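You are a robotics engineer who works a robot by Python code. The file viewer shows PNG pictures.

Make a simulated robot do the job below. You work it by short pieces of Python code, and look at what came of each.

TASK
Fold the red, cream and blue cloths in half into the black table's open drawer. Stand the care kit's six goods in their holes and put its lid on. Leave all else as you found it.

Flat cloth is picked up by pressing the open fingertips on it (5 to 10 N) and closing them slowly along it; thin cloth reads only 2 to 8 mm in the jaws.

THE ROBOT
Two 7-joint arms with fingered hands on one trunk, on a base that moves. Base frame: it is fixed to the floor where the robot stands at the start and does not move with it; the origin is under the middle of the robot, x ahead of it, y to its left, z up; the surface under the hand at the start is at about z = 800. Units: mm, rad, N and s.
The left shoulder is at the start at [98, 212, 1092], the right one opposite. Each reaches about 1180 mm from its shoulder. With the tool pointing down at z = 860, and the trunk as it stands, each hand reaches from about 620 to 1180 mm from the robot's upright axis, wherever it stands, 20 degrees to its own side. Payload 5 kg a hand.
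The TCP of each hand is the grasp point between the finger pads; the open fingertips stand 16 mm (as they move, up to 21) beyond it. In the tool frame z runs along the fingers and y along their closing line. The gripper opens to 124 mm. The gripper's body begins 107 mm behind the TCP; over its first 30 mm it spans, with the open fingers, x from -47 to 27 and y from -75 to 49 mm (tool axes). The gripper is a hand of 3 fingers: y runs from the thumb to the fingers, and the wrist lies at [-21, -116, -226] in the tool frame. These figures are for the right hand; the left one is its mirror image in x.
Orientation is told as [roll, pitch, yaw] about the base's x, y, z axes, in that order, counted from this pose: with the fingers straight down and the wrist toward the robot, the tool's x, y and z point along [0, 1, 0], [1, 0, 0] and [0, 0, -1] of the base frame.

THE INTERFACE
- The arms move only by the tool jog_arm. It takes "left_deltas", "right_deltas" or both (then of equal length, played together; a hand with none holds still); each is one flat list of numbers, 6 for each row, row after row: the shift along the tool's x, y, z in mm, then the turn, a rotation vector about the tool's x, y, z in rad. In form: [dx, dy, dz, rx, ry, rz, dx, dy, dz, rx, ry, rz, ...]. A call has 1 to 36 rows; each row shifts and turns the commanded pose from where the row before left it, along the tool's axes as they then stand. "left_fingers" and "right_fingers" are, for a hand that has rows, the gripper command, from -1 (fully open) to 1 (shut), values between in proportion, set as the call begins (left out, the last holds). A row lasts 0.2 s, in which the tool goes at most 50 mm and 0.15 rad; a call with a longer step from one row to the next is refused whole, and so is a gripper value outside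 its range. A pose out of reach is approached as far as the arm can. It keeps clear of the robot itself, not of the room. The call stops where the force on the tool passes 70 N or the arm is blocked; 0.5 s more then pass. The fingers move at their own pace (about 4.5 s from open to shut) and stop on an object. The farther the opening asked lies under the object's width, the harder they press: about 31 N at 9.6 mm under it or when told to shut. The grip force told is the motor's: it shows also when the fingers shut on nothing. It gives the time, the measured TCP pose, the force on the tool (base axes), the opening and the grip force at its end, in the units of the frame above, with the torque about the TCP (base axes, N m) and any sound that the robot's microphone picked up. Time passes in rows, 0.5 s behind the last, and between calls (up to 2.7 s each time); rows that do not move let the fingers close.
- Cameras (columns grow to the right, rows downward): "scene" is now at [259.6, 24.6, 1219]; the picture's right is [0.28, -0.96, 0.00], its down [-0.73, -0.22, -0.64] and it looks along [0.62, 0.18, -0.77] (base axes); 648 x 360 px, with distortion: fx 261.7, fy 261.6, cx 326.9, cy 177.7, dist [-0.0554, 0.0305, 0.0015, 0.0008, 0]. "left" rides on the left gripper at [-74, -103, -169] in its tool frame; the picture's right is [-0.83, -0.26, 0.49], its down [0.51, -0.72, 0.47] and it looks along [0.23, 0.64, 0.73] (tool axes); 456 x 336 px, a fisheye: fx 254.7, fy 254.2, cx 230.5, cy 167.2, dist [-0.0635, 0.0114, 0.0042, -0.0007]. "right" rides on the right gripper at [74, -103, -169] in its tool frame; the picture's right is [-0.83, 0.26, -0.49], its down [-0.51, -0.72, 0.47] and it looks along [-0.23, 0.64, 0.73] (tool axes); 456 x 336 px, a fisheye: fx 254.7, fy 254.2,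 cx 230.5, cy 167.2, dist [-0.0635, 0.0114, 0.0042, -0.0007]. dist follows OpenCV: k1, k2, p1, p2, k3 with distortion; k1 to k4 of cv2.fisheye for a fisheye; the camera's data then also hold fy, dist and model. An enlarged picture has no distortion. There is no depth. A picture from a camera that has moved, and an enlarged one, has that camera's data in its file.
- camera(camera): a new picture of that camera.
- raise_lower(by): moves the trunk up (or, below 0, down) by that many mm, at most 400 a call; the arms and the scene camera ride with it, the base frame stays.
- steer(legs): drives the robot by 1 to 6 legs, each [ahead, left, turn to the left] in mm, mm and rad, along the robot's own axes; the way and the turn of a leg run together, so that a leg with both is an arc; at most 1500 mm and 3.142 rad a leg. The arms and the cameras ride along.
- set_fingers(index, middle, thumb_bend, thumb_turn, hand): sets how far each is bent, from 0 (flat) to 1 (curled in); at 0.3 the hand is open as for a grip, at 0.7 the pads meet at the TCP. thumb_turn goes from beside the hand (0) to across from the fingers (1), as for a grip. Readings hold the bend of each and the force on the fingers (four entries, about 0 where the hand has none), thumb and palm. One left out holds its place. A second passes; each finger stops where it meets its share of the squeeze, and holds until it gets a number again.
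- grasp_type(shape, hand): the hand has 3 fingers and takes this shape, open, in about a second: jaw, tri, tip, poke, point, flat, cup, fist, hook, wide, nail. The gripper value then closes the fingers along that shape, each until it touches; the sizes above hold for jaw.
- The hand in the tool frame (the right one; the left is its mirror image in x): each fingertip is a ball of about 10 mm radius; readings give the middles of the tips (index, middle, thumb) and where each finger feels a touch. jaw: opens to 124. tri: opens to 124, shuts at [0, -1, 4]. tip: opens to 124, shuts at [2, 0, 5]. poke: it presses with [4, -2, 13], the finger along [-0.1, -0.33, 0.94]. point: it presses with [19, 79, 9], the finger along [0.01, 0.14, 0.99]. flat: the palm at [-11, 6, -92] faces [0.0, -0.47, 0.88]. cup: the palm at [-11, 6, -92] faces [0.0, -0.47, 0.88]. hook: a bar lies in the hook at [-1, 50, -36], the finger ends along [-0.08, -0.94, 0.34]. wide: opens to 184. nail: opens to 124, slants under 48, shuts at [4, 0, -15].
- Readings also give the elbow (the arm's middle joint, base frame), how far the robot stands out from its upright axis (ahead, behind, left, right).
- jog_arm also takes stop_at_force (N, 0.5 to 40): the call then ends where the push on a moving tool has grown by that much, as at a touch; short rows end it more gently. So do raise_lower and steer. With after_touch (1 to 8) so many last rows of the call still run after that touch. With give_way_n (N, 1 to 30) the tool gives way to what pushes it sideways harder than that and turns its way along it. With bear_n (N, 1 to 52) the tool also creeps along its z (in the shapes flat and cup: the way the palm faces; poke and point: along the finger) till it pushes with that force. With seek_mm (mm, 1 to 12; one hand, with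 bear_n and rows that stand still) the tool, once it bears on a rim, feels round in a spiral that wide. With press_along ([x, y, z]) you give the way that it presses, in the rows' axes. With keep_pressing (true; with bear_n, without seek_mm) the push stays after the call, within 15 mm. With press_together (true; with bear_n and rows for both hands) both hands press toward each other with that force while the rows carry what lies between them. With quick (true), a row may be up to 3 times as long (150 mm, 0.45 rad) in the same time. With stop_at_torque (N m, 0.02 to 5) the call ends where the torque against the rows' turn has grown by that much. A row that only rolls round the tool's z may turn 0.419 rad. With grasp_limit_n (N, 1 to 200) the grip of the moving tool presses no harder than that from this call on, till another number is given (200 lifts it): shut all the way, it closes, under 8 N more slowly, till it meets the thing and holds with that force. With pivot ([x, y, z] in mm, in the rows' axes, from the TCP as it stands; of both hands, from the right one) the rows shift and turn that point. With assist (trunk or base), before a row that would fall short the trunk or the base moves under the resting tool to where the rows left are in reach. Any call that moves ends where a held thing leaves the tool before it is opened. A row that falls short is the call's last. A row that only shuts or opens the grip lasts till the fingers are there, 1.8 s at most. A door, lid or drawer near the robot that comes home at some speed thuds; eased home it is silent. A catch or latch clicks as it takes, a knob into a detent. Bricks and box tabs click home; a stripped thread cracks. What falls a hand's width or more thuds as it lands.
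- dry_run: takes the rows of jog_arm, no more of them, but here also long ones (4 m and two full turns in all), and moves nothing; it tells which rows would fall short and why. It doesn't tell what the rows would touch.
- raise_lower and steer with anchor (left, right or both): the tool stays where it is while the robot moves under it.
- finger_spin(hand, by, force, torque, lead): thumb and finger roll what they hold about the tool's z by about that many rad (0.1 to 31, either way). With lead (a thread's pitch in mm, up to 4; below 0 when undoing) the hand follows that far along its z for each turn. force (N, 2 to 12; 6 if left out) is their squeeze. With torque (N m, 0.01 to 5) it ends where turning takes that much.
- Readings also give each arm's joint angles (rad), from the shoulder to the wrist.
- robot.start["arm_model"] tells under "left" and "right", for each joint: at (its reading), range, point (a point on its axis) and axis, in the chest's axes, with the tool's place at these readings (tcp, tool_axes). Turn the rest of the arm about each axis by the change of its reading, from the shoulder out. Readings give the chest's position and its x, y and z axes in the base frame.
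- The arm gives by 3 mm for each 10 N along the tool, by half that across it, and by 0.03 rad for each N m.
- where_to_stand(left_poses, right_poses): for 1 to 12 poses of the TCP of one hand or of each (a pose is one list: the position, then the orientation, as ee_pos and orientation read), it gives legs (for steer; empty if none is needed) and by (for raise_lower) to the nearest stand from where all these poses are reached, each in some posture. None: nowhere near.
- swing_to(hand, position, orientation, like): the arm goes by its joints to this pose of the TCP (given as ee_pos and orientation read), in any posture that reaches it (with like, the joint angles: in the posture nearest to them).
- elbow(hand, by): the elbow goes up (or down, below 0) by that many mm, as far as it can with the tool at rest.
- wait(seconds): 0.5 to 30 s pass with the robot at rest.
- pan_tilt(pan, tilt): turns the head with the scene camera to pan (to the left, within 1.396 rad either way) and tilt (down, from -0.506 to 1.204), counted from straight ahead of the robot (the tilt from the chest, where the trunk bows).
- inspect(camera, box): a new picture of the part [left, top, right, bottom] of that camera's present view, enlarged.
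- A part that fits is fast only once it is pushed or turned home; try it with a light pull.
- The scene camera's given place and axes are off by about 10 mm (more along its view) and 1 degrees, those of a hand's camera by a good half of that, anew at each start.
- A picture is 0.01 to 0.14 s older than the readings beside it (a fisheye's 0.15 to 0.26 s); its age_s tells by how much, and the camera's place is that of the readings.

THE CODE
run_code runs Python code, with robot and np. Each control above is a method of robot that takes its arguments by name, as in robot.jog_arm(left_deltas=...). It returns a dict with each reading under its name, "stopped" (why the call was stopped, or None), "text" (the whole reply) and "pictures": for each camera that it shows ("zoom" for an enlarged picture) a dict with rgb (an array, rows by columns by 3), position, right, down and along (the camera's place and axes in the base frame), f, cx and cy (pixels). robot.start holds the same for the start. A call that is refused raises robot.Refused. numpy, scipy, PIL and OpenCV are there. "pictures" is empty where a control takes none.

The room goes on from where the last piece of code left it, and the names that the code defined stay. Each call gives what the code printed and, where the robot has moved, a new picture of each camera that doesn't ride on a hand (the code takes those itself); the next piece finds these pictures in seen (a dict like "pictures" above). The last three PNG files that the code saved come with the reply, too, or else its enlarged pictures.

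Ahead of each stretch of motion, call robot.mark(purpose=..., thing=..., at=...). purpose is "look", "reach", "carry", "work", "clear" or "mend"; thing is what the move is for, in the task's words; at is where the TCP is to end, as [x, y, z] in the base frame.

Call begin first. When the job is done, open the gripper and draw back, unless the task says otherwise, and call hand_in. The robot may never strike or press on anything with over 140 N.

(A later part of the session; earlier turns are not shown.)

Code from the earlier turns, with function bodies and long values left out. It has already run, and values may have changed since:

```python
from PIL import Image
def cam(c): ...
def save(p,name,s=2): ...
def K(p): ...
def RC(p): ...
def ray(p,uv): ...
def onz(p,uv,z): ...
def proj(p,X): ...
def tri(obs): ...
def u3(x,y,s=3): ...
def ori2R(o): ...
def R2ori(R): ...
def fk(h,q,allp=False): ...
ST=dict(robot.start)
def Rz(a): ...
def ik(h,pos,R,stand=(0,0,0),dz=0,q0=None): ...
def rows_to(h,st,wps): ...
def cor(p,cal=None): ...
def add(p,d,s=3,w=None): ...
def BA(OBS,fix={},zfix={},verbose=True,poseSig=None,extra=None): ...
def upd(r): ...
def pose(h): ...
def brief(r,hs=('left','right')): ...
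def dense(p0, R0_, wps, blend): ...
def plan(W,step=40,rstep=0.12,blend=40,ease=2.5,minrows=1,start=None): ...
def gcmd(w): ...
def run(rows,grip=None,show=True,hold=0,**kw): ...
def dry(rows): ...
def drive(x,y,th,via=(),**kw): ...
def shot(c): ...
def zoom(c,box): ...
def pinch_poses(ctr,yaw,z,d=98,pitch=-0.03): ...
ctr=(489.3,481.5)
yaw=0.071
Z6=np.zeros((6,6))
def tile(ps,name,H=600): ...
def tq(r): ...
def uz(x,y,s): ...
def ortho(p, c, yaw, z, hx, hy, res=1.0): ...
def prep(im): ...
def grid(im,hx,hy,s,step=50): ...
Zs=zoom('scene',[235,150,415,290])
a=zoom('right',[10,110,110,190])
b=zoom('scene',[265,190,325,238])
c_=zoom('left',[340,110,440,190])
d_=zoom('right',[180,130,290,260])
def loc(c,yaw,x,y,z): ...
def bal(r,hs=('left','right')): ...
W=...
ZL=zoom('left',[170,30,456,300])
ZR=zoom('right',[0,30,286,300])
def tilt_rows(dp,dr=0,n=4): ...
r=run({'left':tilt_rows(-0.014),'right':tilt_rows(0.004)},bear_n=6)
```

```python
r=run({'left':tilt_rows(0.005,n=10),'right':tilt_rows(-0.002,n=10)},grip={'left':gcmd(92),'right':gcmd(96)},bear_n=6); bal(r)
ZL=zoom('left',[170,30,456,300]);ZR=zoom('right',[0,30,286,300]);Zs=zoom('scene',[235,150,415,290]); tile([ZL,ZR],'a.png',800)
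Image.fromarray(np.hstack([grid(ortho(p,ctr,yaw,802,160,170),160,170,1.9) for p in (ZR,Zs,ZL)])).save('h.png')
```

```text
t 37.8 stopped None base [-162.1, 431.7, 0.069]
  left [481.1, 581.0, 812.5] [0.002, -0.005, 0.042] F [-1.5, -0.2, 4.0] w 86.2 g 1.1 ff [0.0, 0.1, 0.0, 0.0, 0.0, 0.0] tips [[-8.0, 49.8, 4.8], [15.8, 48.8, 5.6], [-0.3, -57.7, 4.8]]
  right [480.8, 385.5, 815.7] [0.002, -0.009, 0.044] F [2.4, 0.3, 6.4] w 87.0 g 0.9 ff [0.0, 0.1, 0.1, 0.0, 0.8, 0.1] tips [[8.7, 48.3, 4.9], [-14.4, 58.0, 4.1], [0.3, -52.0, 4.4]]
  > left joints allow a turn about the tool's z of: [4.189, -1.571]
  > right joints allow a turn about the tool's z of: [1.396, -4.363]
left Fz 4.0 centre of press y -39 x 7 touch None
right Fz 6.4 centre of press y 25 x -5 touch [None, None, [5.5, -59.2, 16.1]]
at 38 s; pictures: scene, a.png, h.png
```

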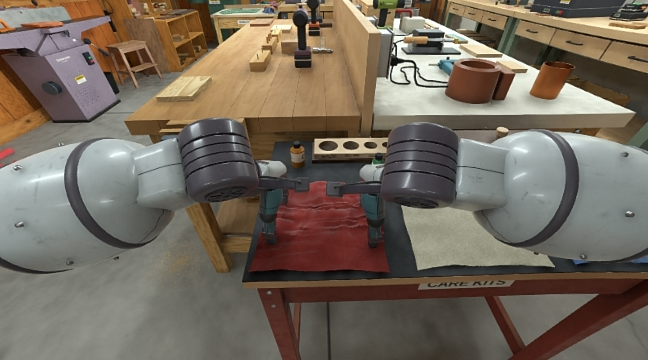

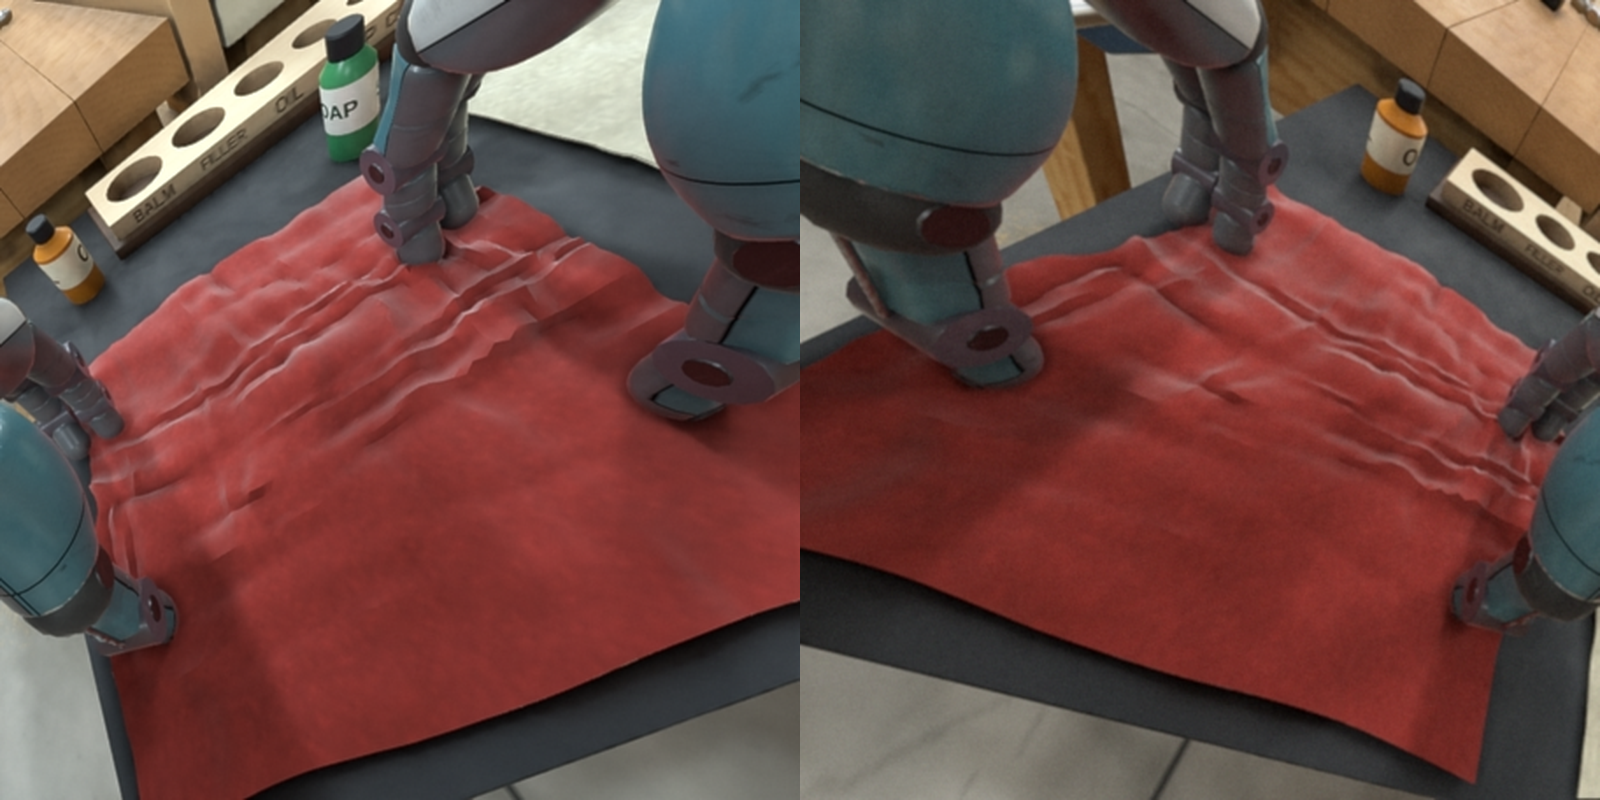

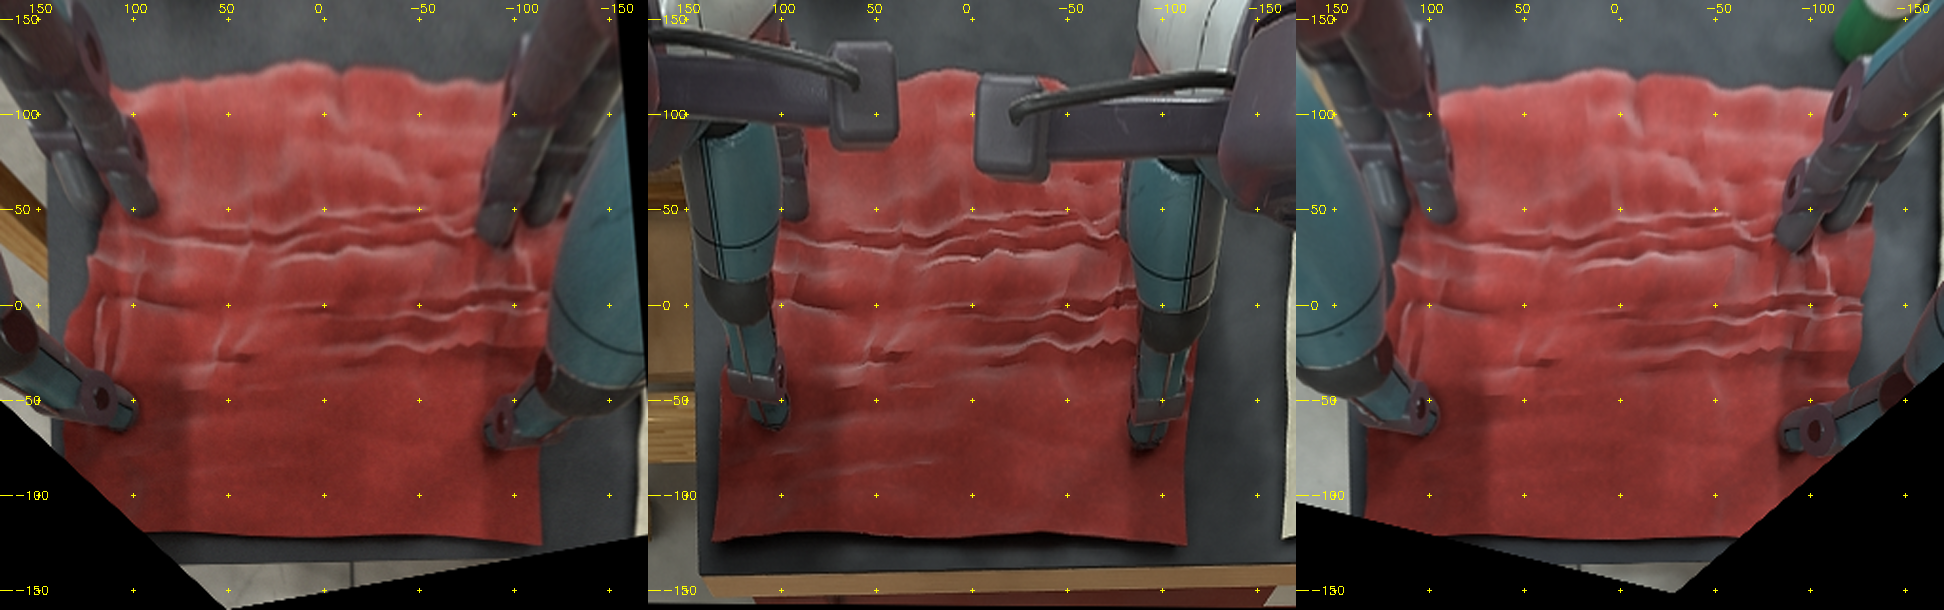

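```python
robot.mark(purpose="mend",thing="red cloth",at=[float(x) for x in loc(ctr,yaw,-3,93,813)])
Rl=ori2R([0,0.000,yaw-0.01]);Rr=ori2R([0,-0.006,yaw-0.01])
W={'left':[(pose('left')[0]+[0,0,9],Rl),(loc(ctr,yaw,-3,93,821),Rl),(loc(ctr,yaw,-3,93,817),Rl)],'right':[(pose('right')[0]+[0,0,9],Rr),(loc(ctr,yaw,-5,-98,824),Rr),(loc(ctr,yaw,-5,-98,820),Rr)]}
r=run(plan(W,step=5,ease=1.5,blend=3),show=False)
r=run({'left':Z6,'right':Z6},bear_n=6); bal(r)
ZL=zoom('left',[170,30,456,300]);ZR=zoom('right',[0,30,286,300]);Zs=zoom('scene',[235,150,415,290]); tile([ZL,ZR],'a.png',800)
Image.fromarray(np.hstack([grid(ortho(p,ctr,yaw,802,160,170),160,170,1.9) for p in (ZR,Zs,ZL)])).save('h.png')
```

```text
t 41.2 stopped None base [-162.2, 431.7, 0.069]
  left [479.8, 574.5, 812.6] [0.004, -0.011, 0.056] F [-0.2, 0.3, 6.7] w 91.4 g 0.1 ff [0.0, 0.1, 0.1, 0.0, 0.0, 0.0] tips [[-8.1, 55.6, 4.4], [15.0, 54.2, 4.4], [0.0, -57.0, 2.9]]
  right [490.7, 383.6, 816.1] [0.0, -0.012, 0.063] F [0.4, 0.8, 5.9] w 98.8 g 0.0 ff [0.0, 0.1, 0.0, 0.1, 0.0, 0.1] tips [[8.1, 57.3, 5.2], [-14.0, 57.7, 5.3], [0.1, -58.8, 3.6]]
  > left joints allow a turn about the tool's z of: [4.363, -1.571]
  > right joints allow a turn about the tool's z of: [1.571, -4.363]
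left Fz 6.7 centre of press y 17 x 10 touch None
right Fz 5.9 centre of press y 52 x -14 touch None
at 41 s; pictures: scene, a.png, h.png
```

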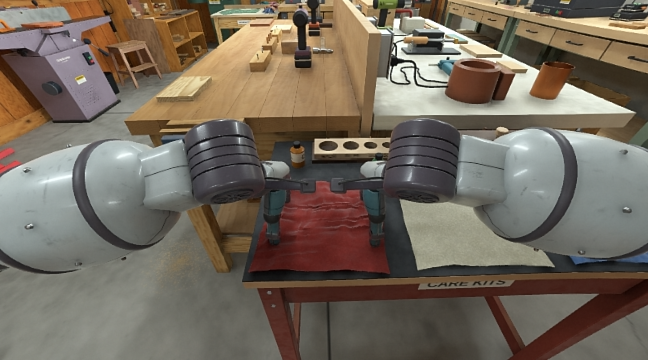

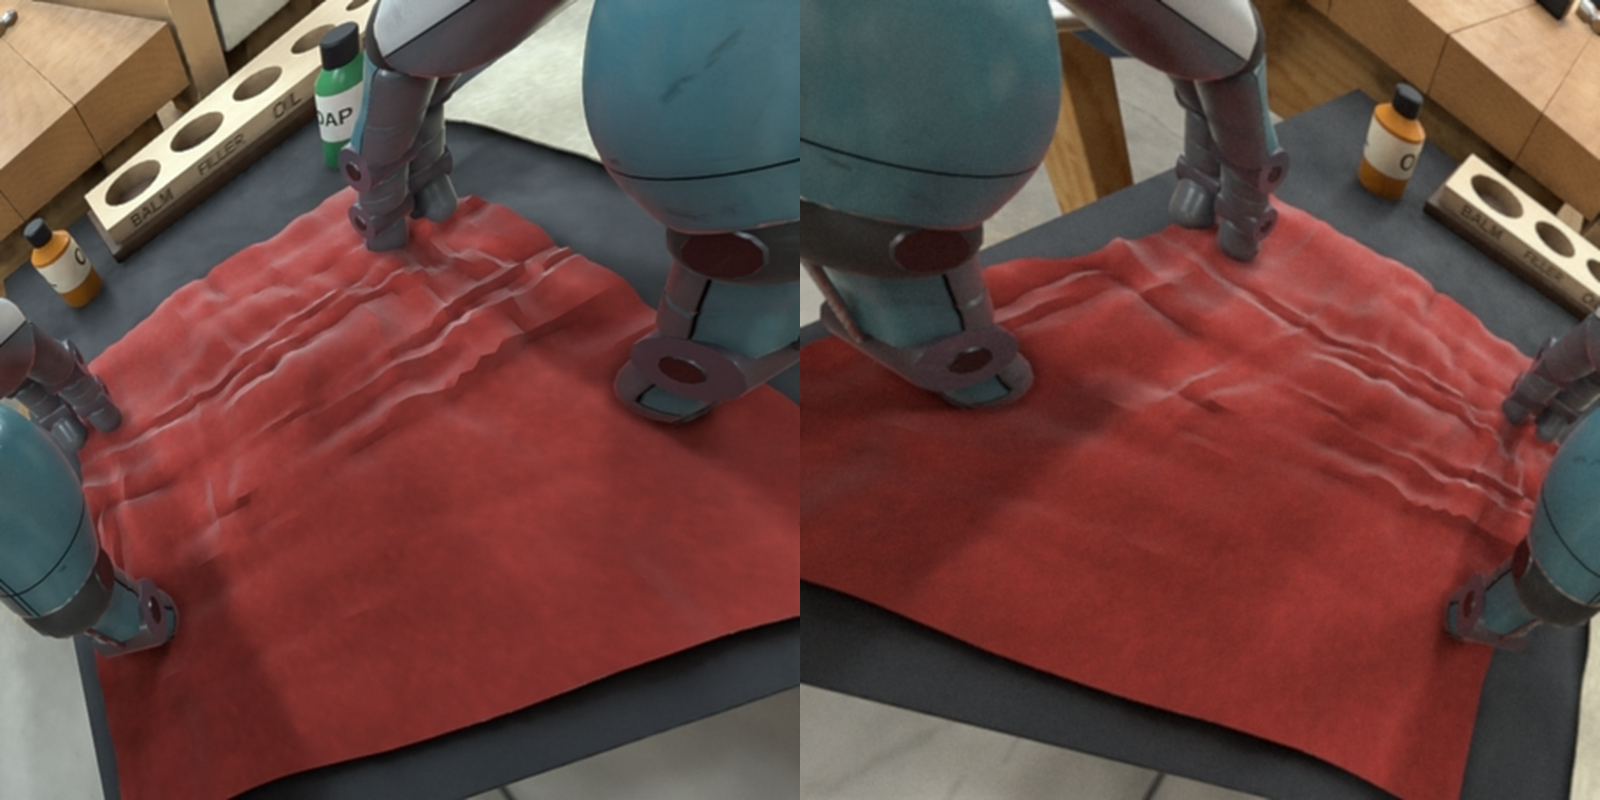

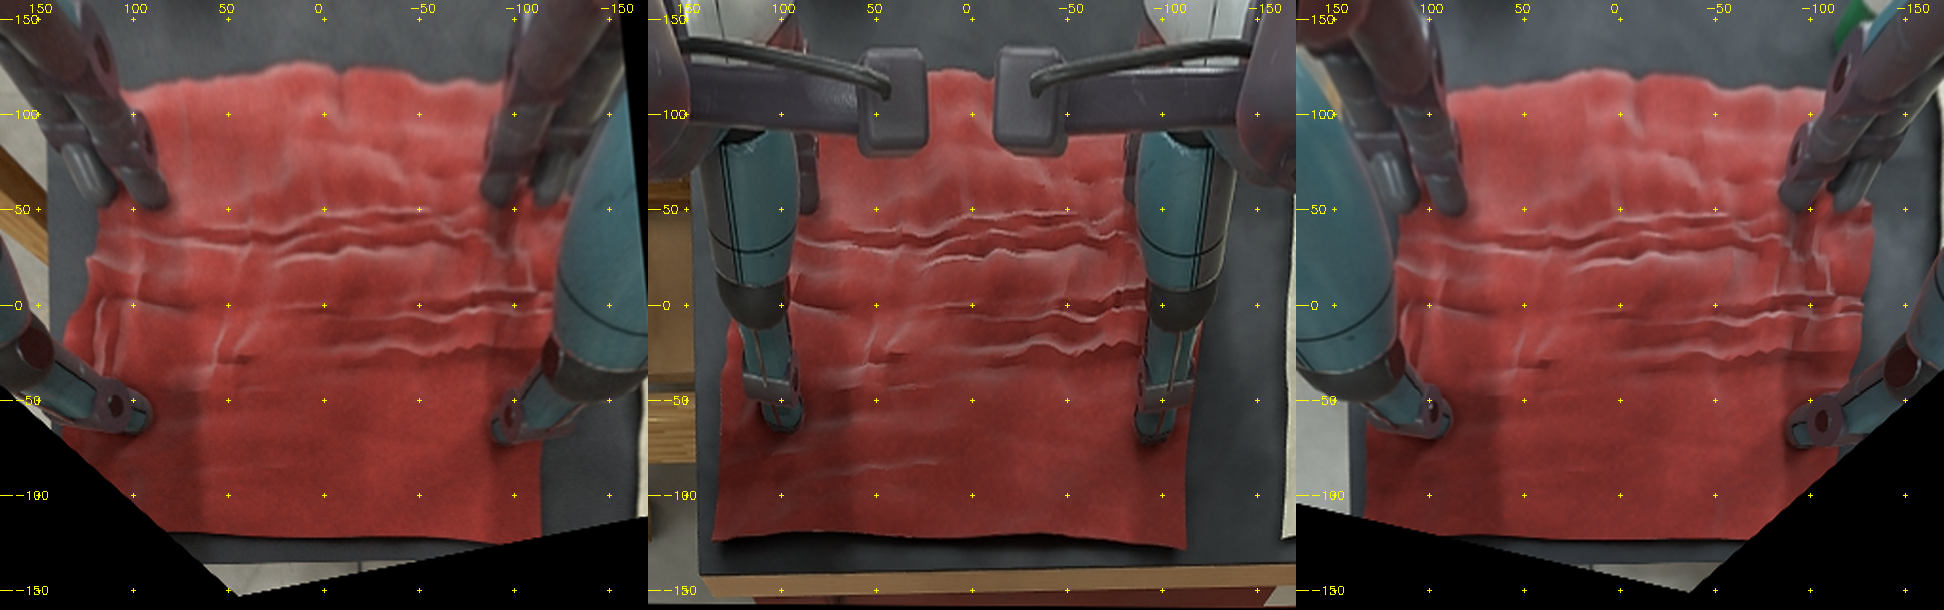

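```python
robot.mark(purpose="work",thing="red cloth",at=[480,574,813])
r=run({'left':tilt_rows(-0.001,n=10),'right':tilt_rows(-0.008,n=10)},grip={'left':gcmd(40)},bear_n=6); bal(r)
ZL=zoom('left',[170,30,456,300]);ZR=zoom('right',[0,30,286,300]);Zs=zoom('scene',[235,150,415,290]); tile([ZL,ZR],'a.png',800); save(Zs,'z.png',2)
```

```text
t 43.7 stopped None base [-162.2, 431.7, 0.069]
  left [480.8, 574.4, 811.5] [0.002, -0.011, 0.056] F [1.9, -0.3, 6.8] w 24.8 g 2.3 ff [0.0, 0.1, 0.1, 0.0, 0.1, 0.0] tips [[-9.4, 7.8, 2.5], [15.0, 32.2, 3.8], [-0.8, -13.7, 0.8]]
  right [490.5, 383.8, 815.9] [0.0, -0.012, 0.061] F [1.1, 0.1, 5.6] w 96.6 g 0.2 ff [0.1, 0.0, 0.1, 0.1, 0.0, 0.1] tips [[8.1, 57.3, 5.2], [-16.1, 57.8, 4.6], [0.3, -59.5, 2.7]]
  > left joints allow a turn about the tool's z of: [4.363, -1.571]
  > right joints allow a turn about the tool's z of: [1.396, -4.363]
left Fz 6.8 centre of press y 12 x 6 touch None
right Fz 5.6 centre of press y 55 x -14 touch None
at 44 s; pictures: scene, a.png, z.png
```

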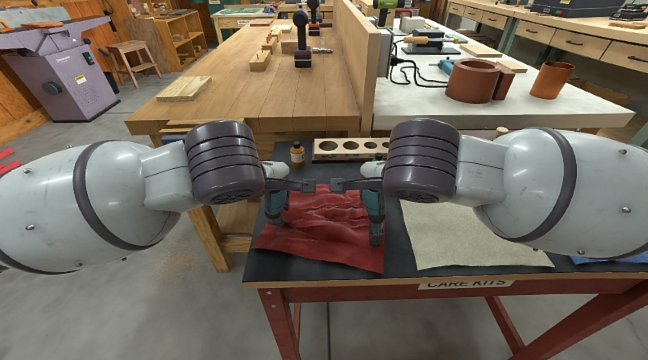

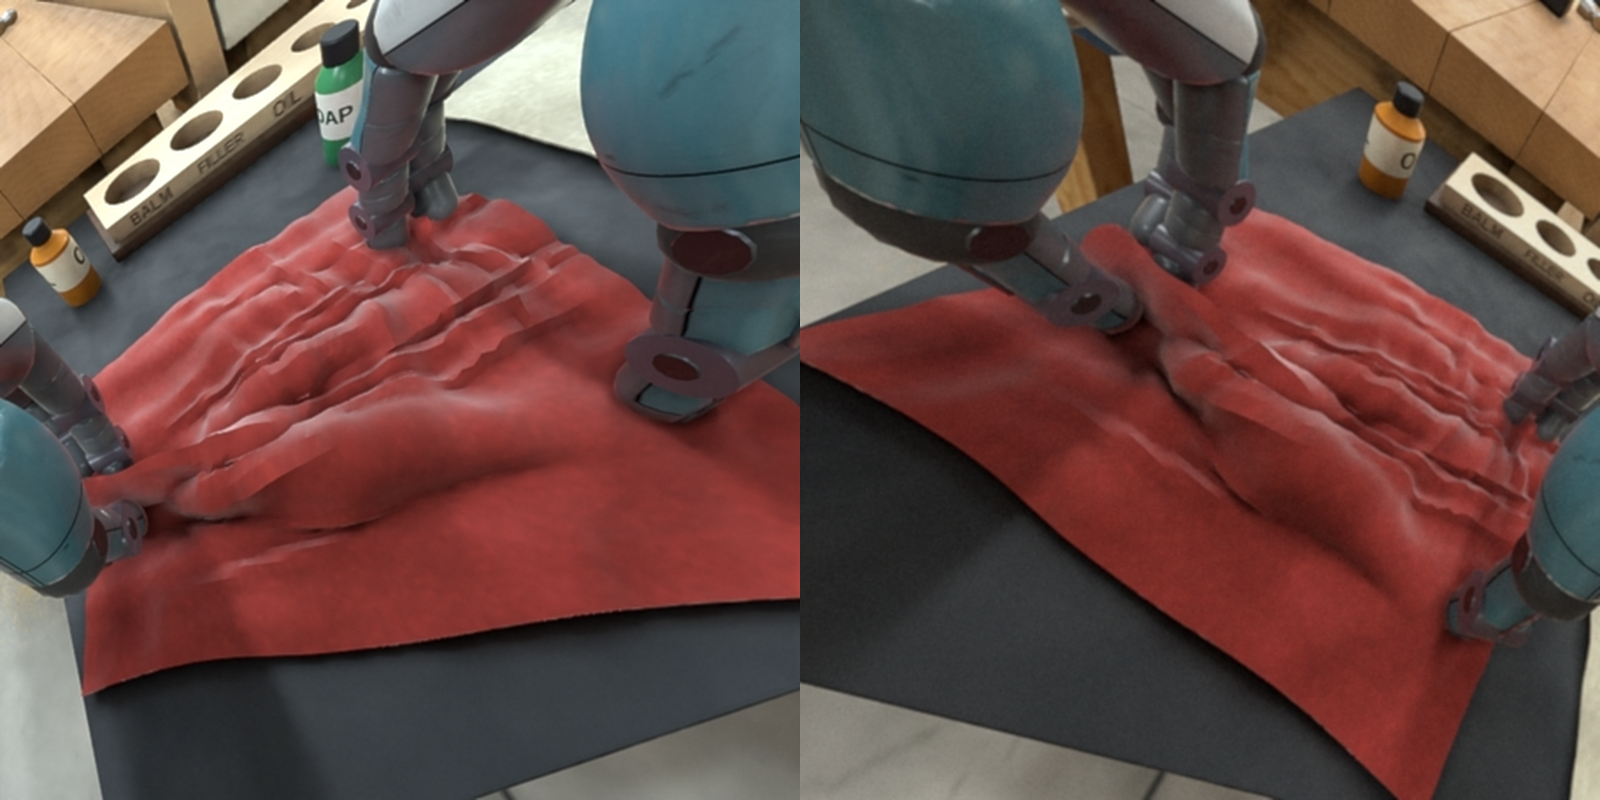

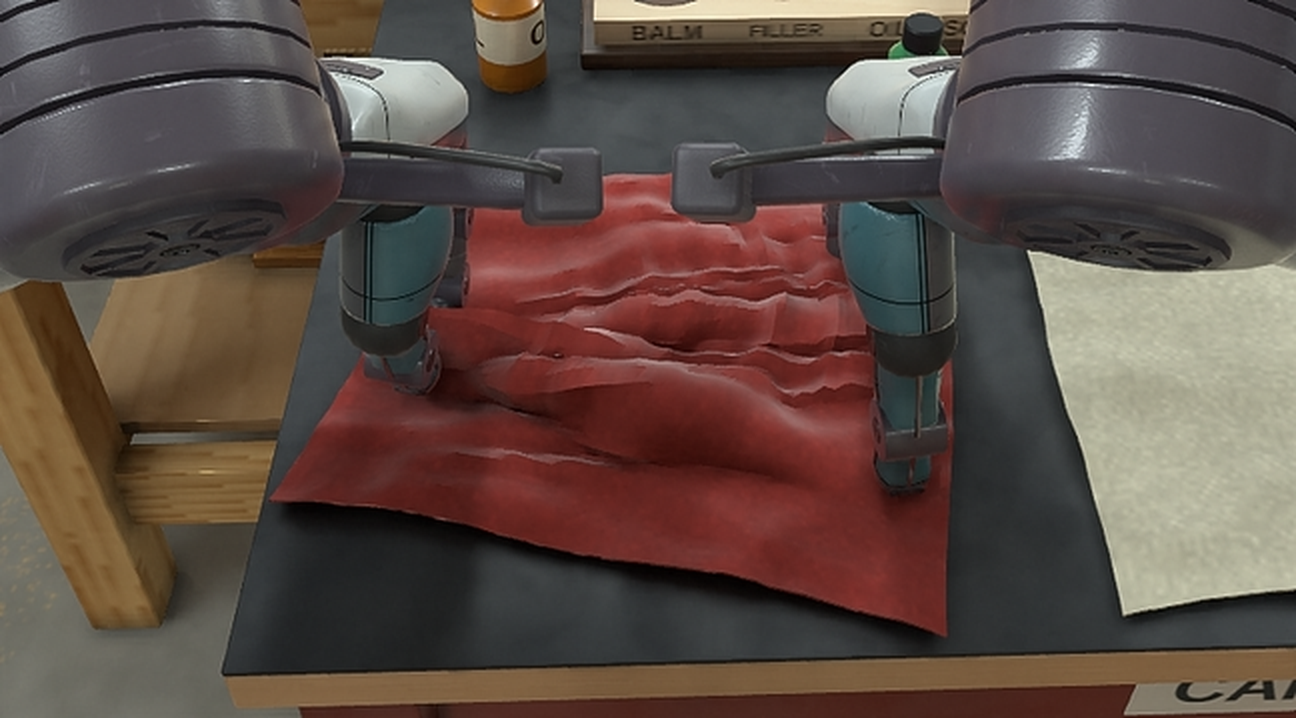

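```python
r=run({'left':tilt_rows(0,n=7),'right':tilt_rows(-0.013,n=7)},grip={'left':1},bear_n=6); bal(r)
ZL=zoom('left',[170,30,456,300]);ZR=zoom('right',[0,30,286,300]);tile([ZL,ZR],'a.png',800); tile([zoom('left',[170,140,300,280]),zoom('right',[0,70,110,180])],'b.png',700)
```

```text
t 45.6 stopped None base [-162.2, 431.7, 0.069]
  left [479.7, 574.8, 812.7] [-0.002, -0.007, 0.058] F [-2.2, 1.9, 6.5] w 3.0 g 31.2 ff [3.0, 0.0, 0.0, 0.1, 0.0, 0.0] tips [[-9.1, 4.8, 5.7], [15.8, 13.1, 0.6], [2.4, -9.7, 1.9]]
  right [490.0, 383.4, 816.1] [-0.004, -0.018, 0.061] F [1.3, 0.0, 5.4] w 97.3 g 0.0 ff [0.0, 0.0, 0.0, 0.0, 0.0, 0.0] tips [[8.1, 57.3, 5.2], [-14.9, 57.6, 4.5], [-0.1, -58.3, 3.6]]
  > left joints allow a turn about the tool's z of: [4.363, -1.571]
  > right joints allow a turn about the tool's z of: [1.396, -4.363]
left Fz 6.5 centre of press y 4 x -15 touch [[-14.8, 7.9, 16.2], None, None]
right Fz 5.4 centre of press y -20 x -12 touch None
at 46 s; pictures: scene, a.png, b.png
```

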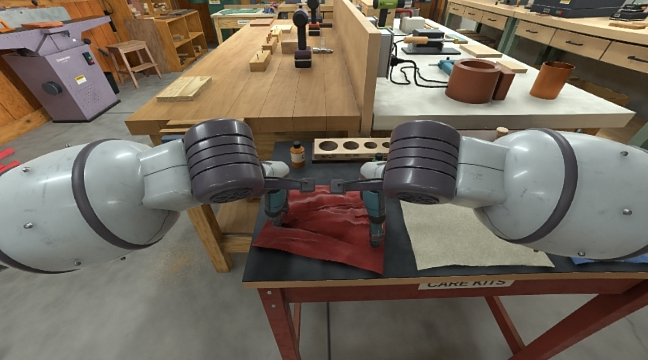

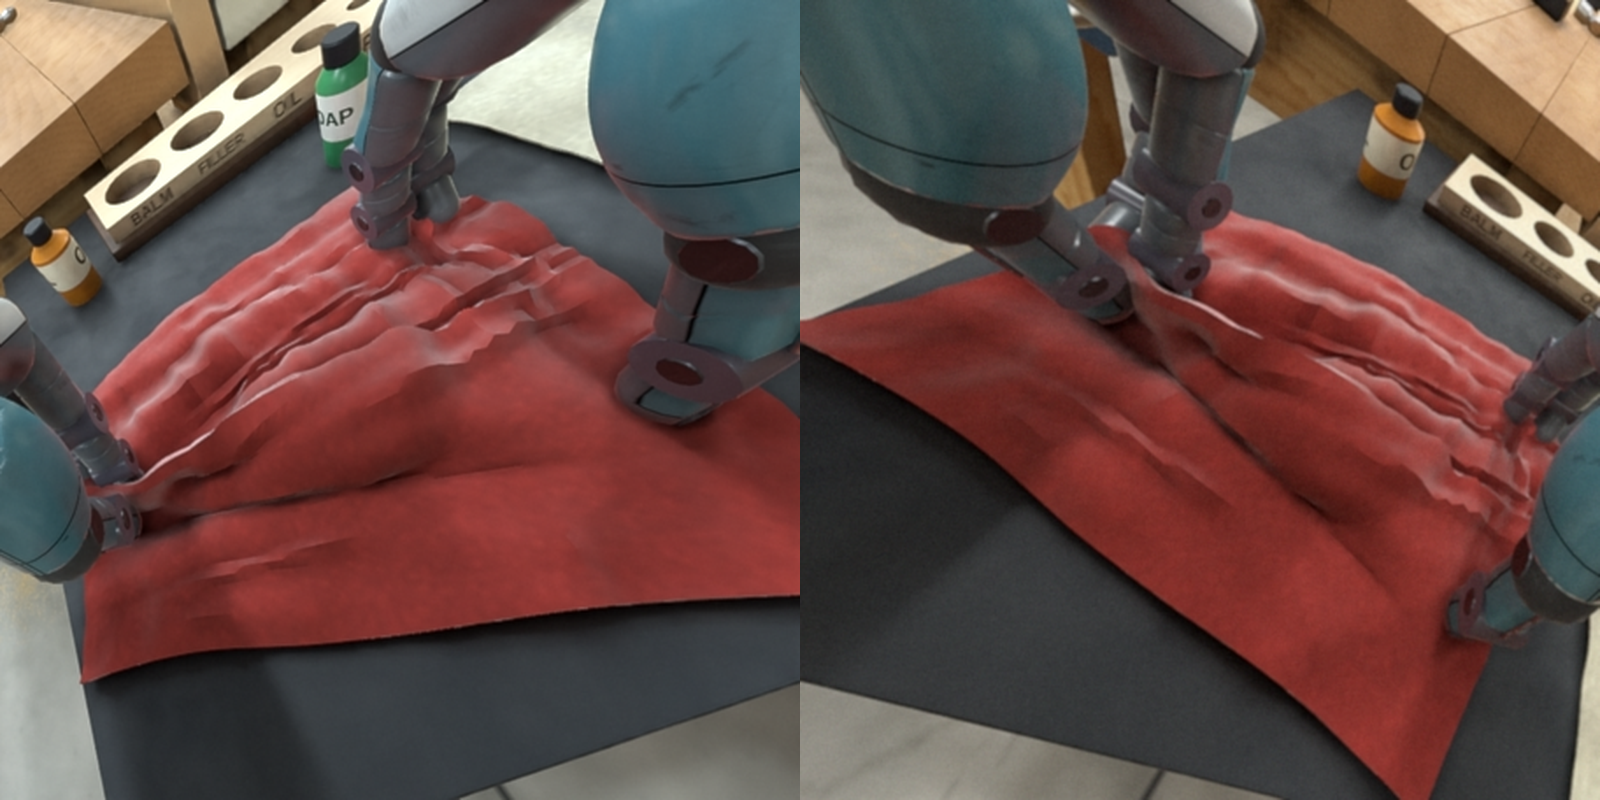

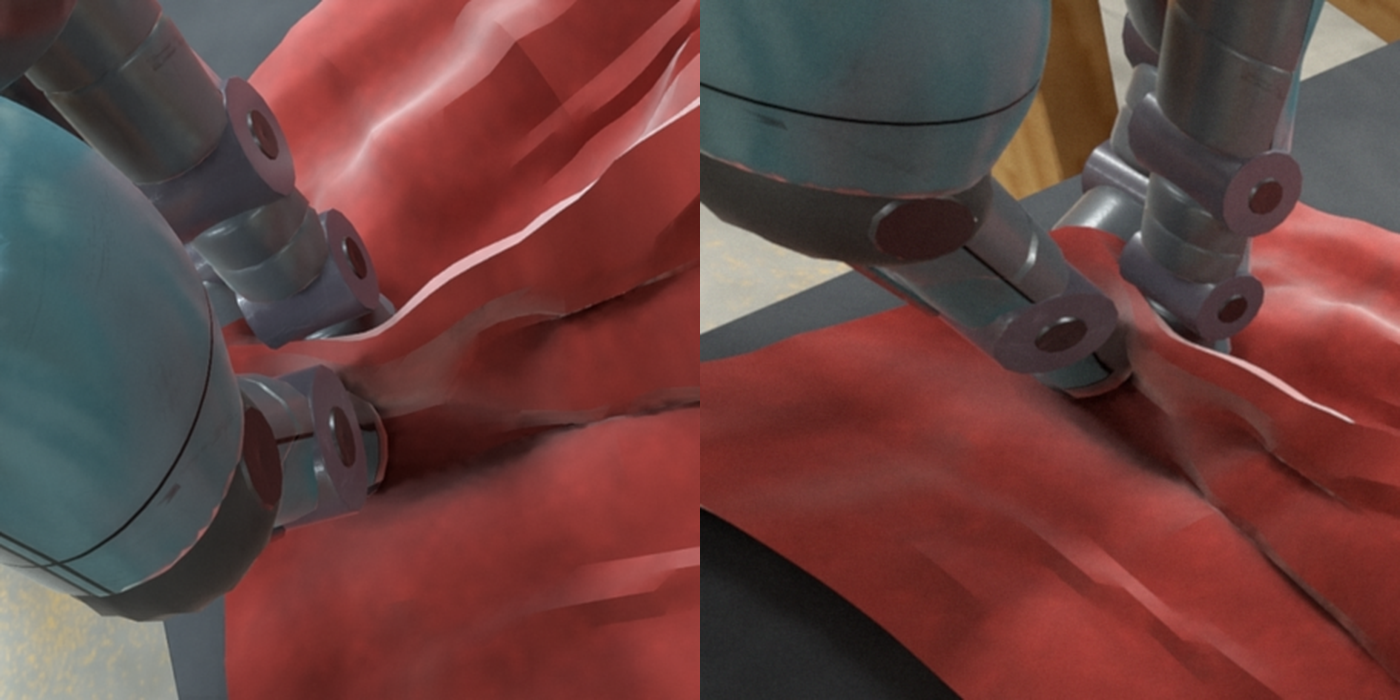

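```python
robot.mark(purpose="work",thing="red cloth",at=[490,383,816])
r=run({'right':tilt_rows(0,n=10)},grip={'right':gcmd(40)},bear_n=6); bal(r,('right',))
ZL=zoom('left',[170,30,456,300]);ZR=zoom('right',[0,30,286,300]);tile([ZL,ZR],'a.png',800); tile([zoom('left',[346,60,456,170]),zoom('right',[160,140,290,280])],'b.png',700)
```

```text
t 49.0 stopped None base [-162.2, 431.7, 0.069]
  right [490.9, 383.7, 815.4] [-0.002, -0.023, 0.061] F [2.7, 0.2, 8.2] w 18.5 g 1.3 ff [0.1, 0.0, 0.1, 0.1, 0.6, 0.0] tips [[8.5, 8.4, 3.3], [-15.2, 21.6, 4.6], [-0.7, -18.6, 1.7]]
  > right joints allow a turn about the tool's z of: [1.396, -4.363]
right Fz 8.2 centre of press y -13 x -5 touch [None, None, [4.3, -21.9, 15.4]]
at 49 s; pictures: scene, a.png, b.png
```

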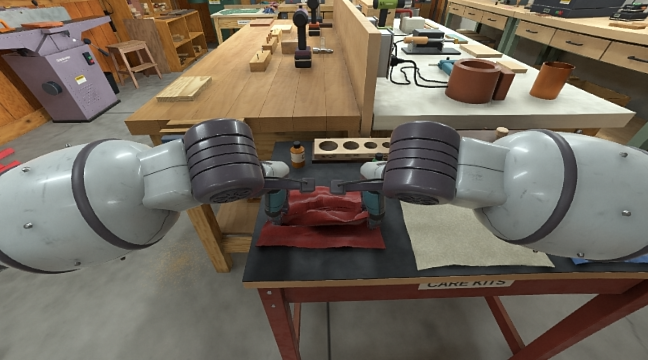

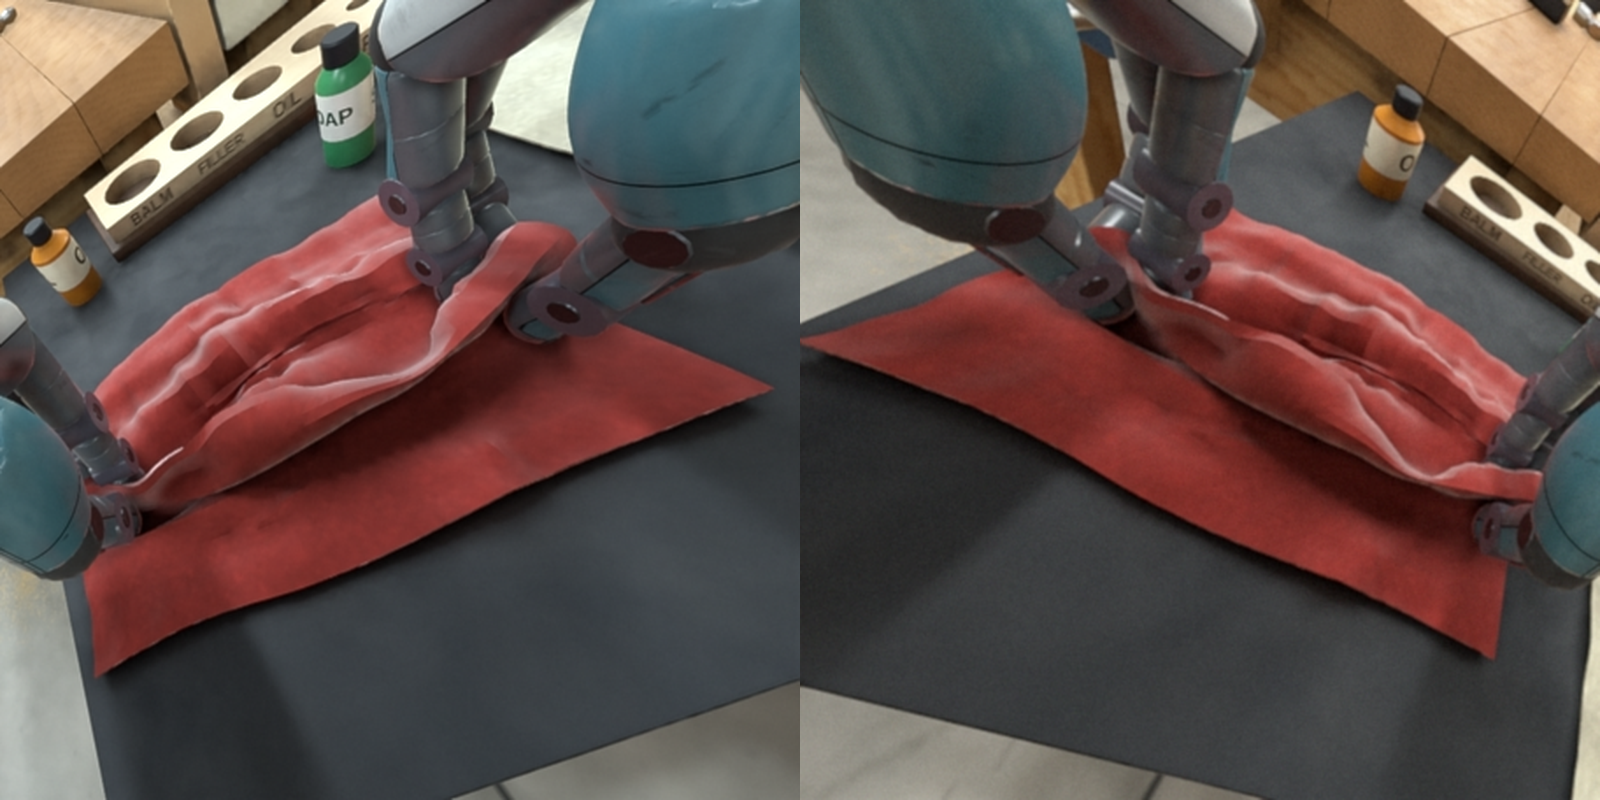

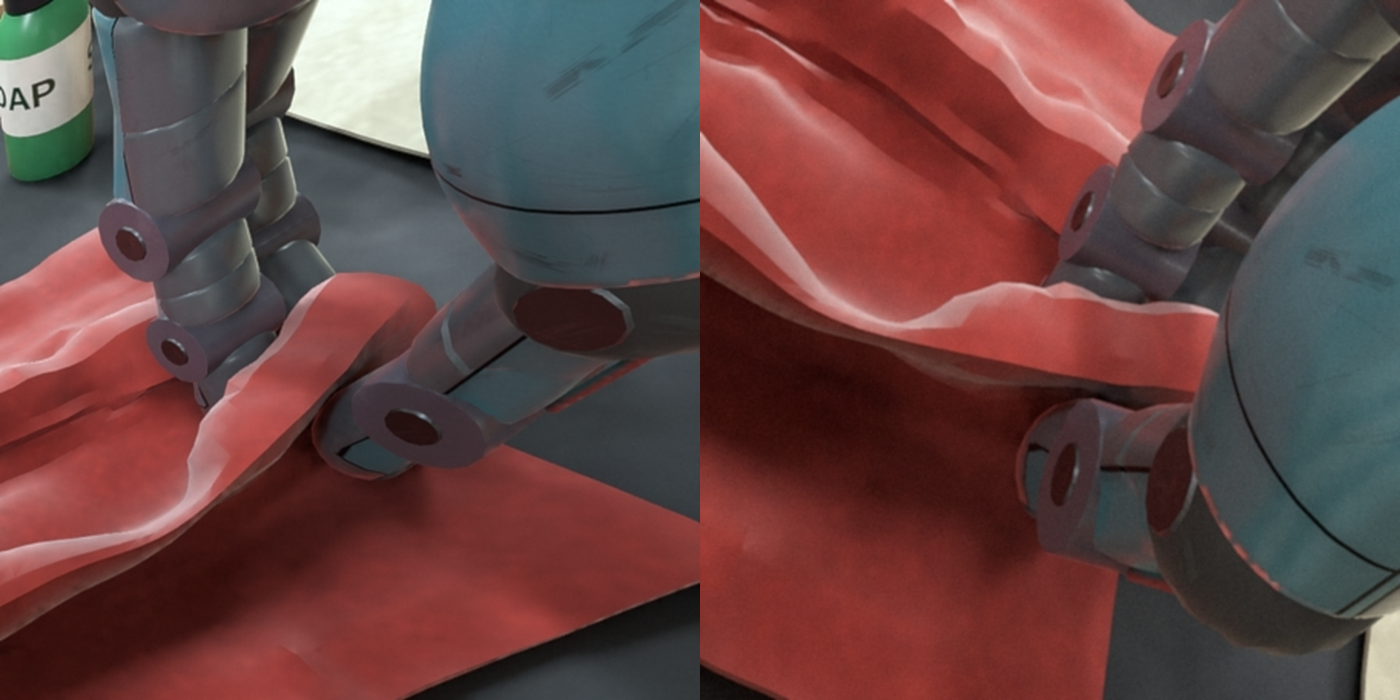

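```python
r=run({'right':tilt_rows(0,n=6)},grip={'right':1},bear_n=5)
robot.mark(purpose="work",thing="red cloth",at=[float(x) for x in loc(ctr,yaw,-3,96,935)])
Rn=ori2R([0,-0.01,yaw])
W={'left':[(pose('left')[0]+[0,0,20],pose('left')[1]),(loc(ctr,yaw,-4,95,935),Rn)],'right':[(pose('right')[0]+[0,0,20],pose('right')[1]),(loc(ctr,yaw,-4,-100,938),Rn)]}
r=run(plan(W,step=[8,16],ease=2,blend=5))
ZL=shot('left');ZR=shot('right');Zs=zoom('scene',[225,120,425,290]);tile([ZL,ZR],'a.png',700); save(Zs,'z.png',2)
```

```text
t 50.8 stopped None base [-162.2, 431.7, 0.069]
  right [488.8, 384.0, 815.8] [0.0, -0.019, 0.063] F [-1.0, 1.1, 6.1] w 0.0 g 30.6 ff [0.0, 0.1, 0.0, 0.0, 0.0, 0.0] tips [[9.1, 2.2, 4.6], [-14.8, 7.3, 1.2], [-2.0, -13.3, 2.4]]
  > right joints allow a turn about the tool's z of: [1.396, -4.363]
t 53.6 stopped None base [-162.2, 431.7, 0.069]
  left [480.0, 575.8, 932.3] [-0.002, -0.007, 0.073] F [0.1, -1.4, 0.1] w 0.7 g 31.4 ff [0.0, 0.0, 0.0, 0.0, 0.1, 0.0] tips [[-9.9, 5.7, 6.2], [15.2, 14.0, 1.9], [3.6, -7.0, 1.9]]
  right [493.6, 381.1, 935.0] [-0.004, -0.01, 0.061] F [-0.1, 1.6, -0.4] w 0.0 g 31.0 ff [0.0, 0.0, 0.1, 0.1, 0.0, 0.0] tips [[9.1, 2.2, 4.6], [-14.5, 5.7, 1.9], [-2.0, -13.3, 2.4]]
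  > left joints allow a turn about the tool's z of: [4.189, -1.92]
  > right joints allow a turn about the tool's z of: [1.92, -4.189]
at 54 s; pictures: scene, a.png, z.png
```

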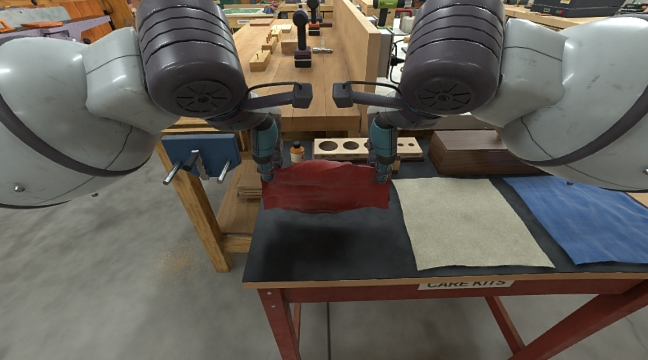

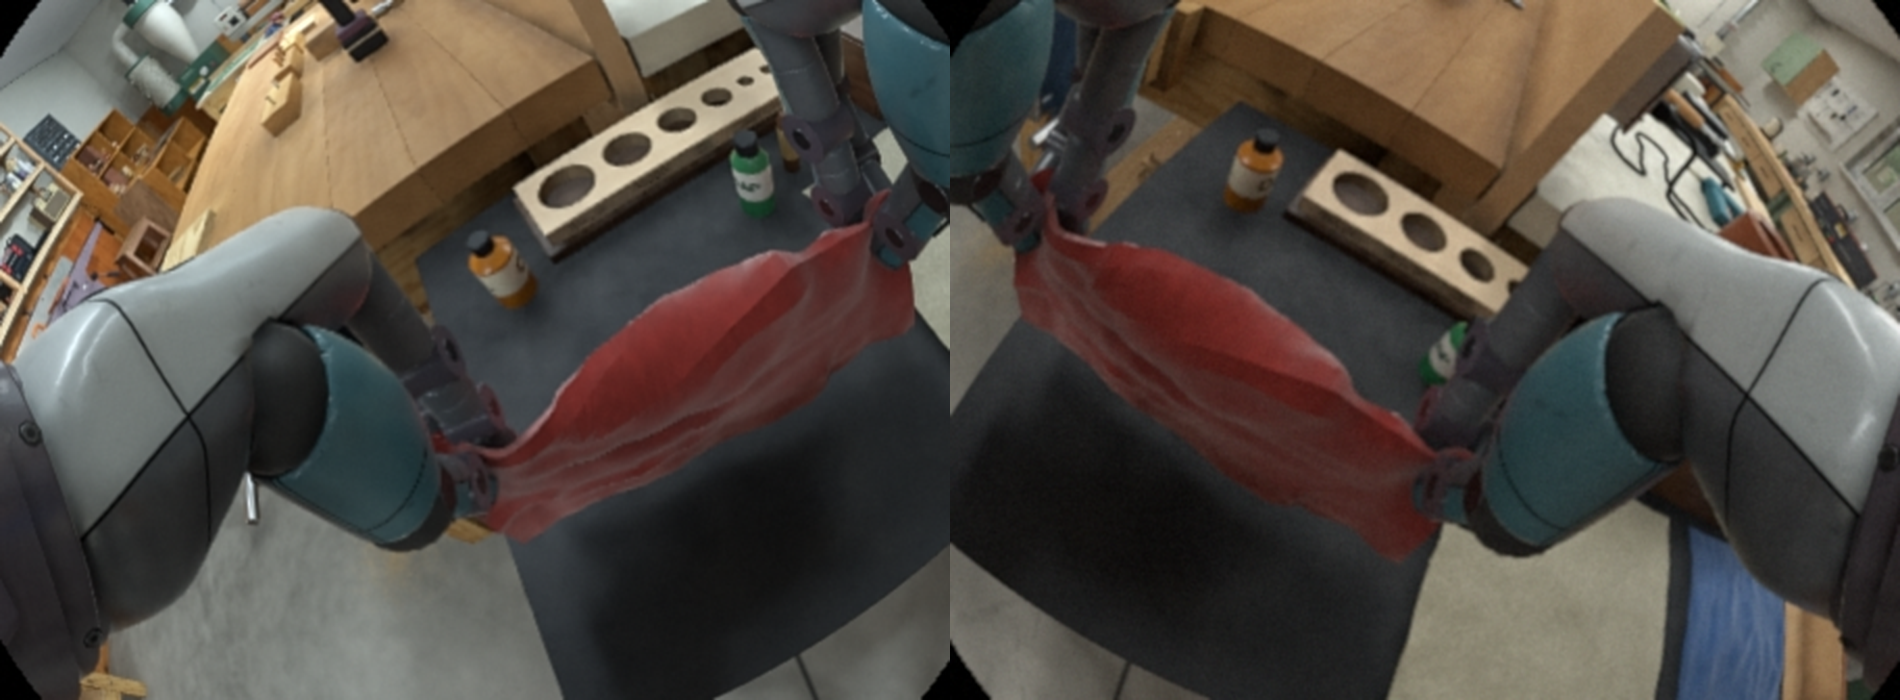

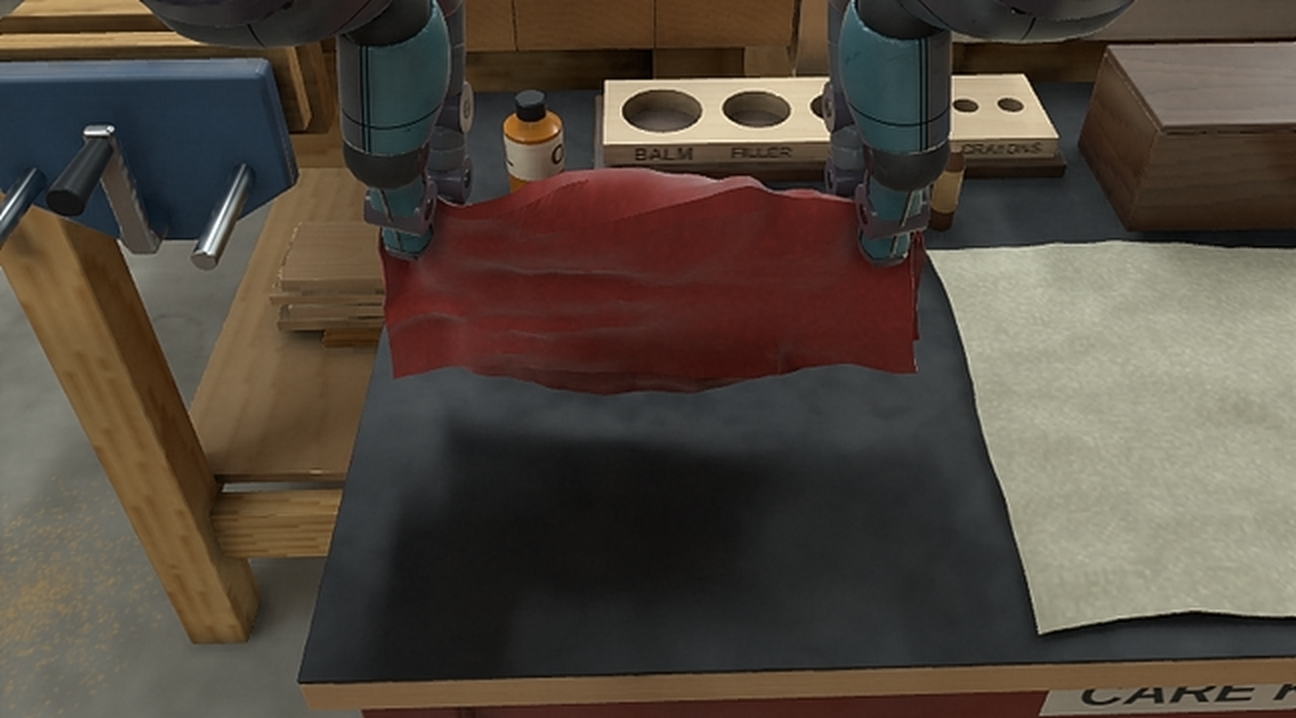

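```python
print(ST['clock'],ST['left_ee_pos'],ST['right_ee_pos'],ST['robot x, y, heading'])
a=zoom('left',[220,60,456,280]);b=zoom('right',[0,60,236,280]);c_=zoom('scene',[250,150,400,230])
tile([a,b],'a.png',850);save(c_,'z.png',2.5)
print(a['rgb'].shape,c_['rgb'].shape)
Ha,Hb,Hc=a,b,c_
```

```text
53.6 [480.0, 575.8, 932.3] [493.6, 381.1, 935.0] [-162.2, 431.7, 0.069]
(456, 456, 3) (359, 648, 3)
at 54 s; pictures: a.png, z.png
```

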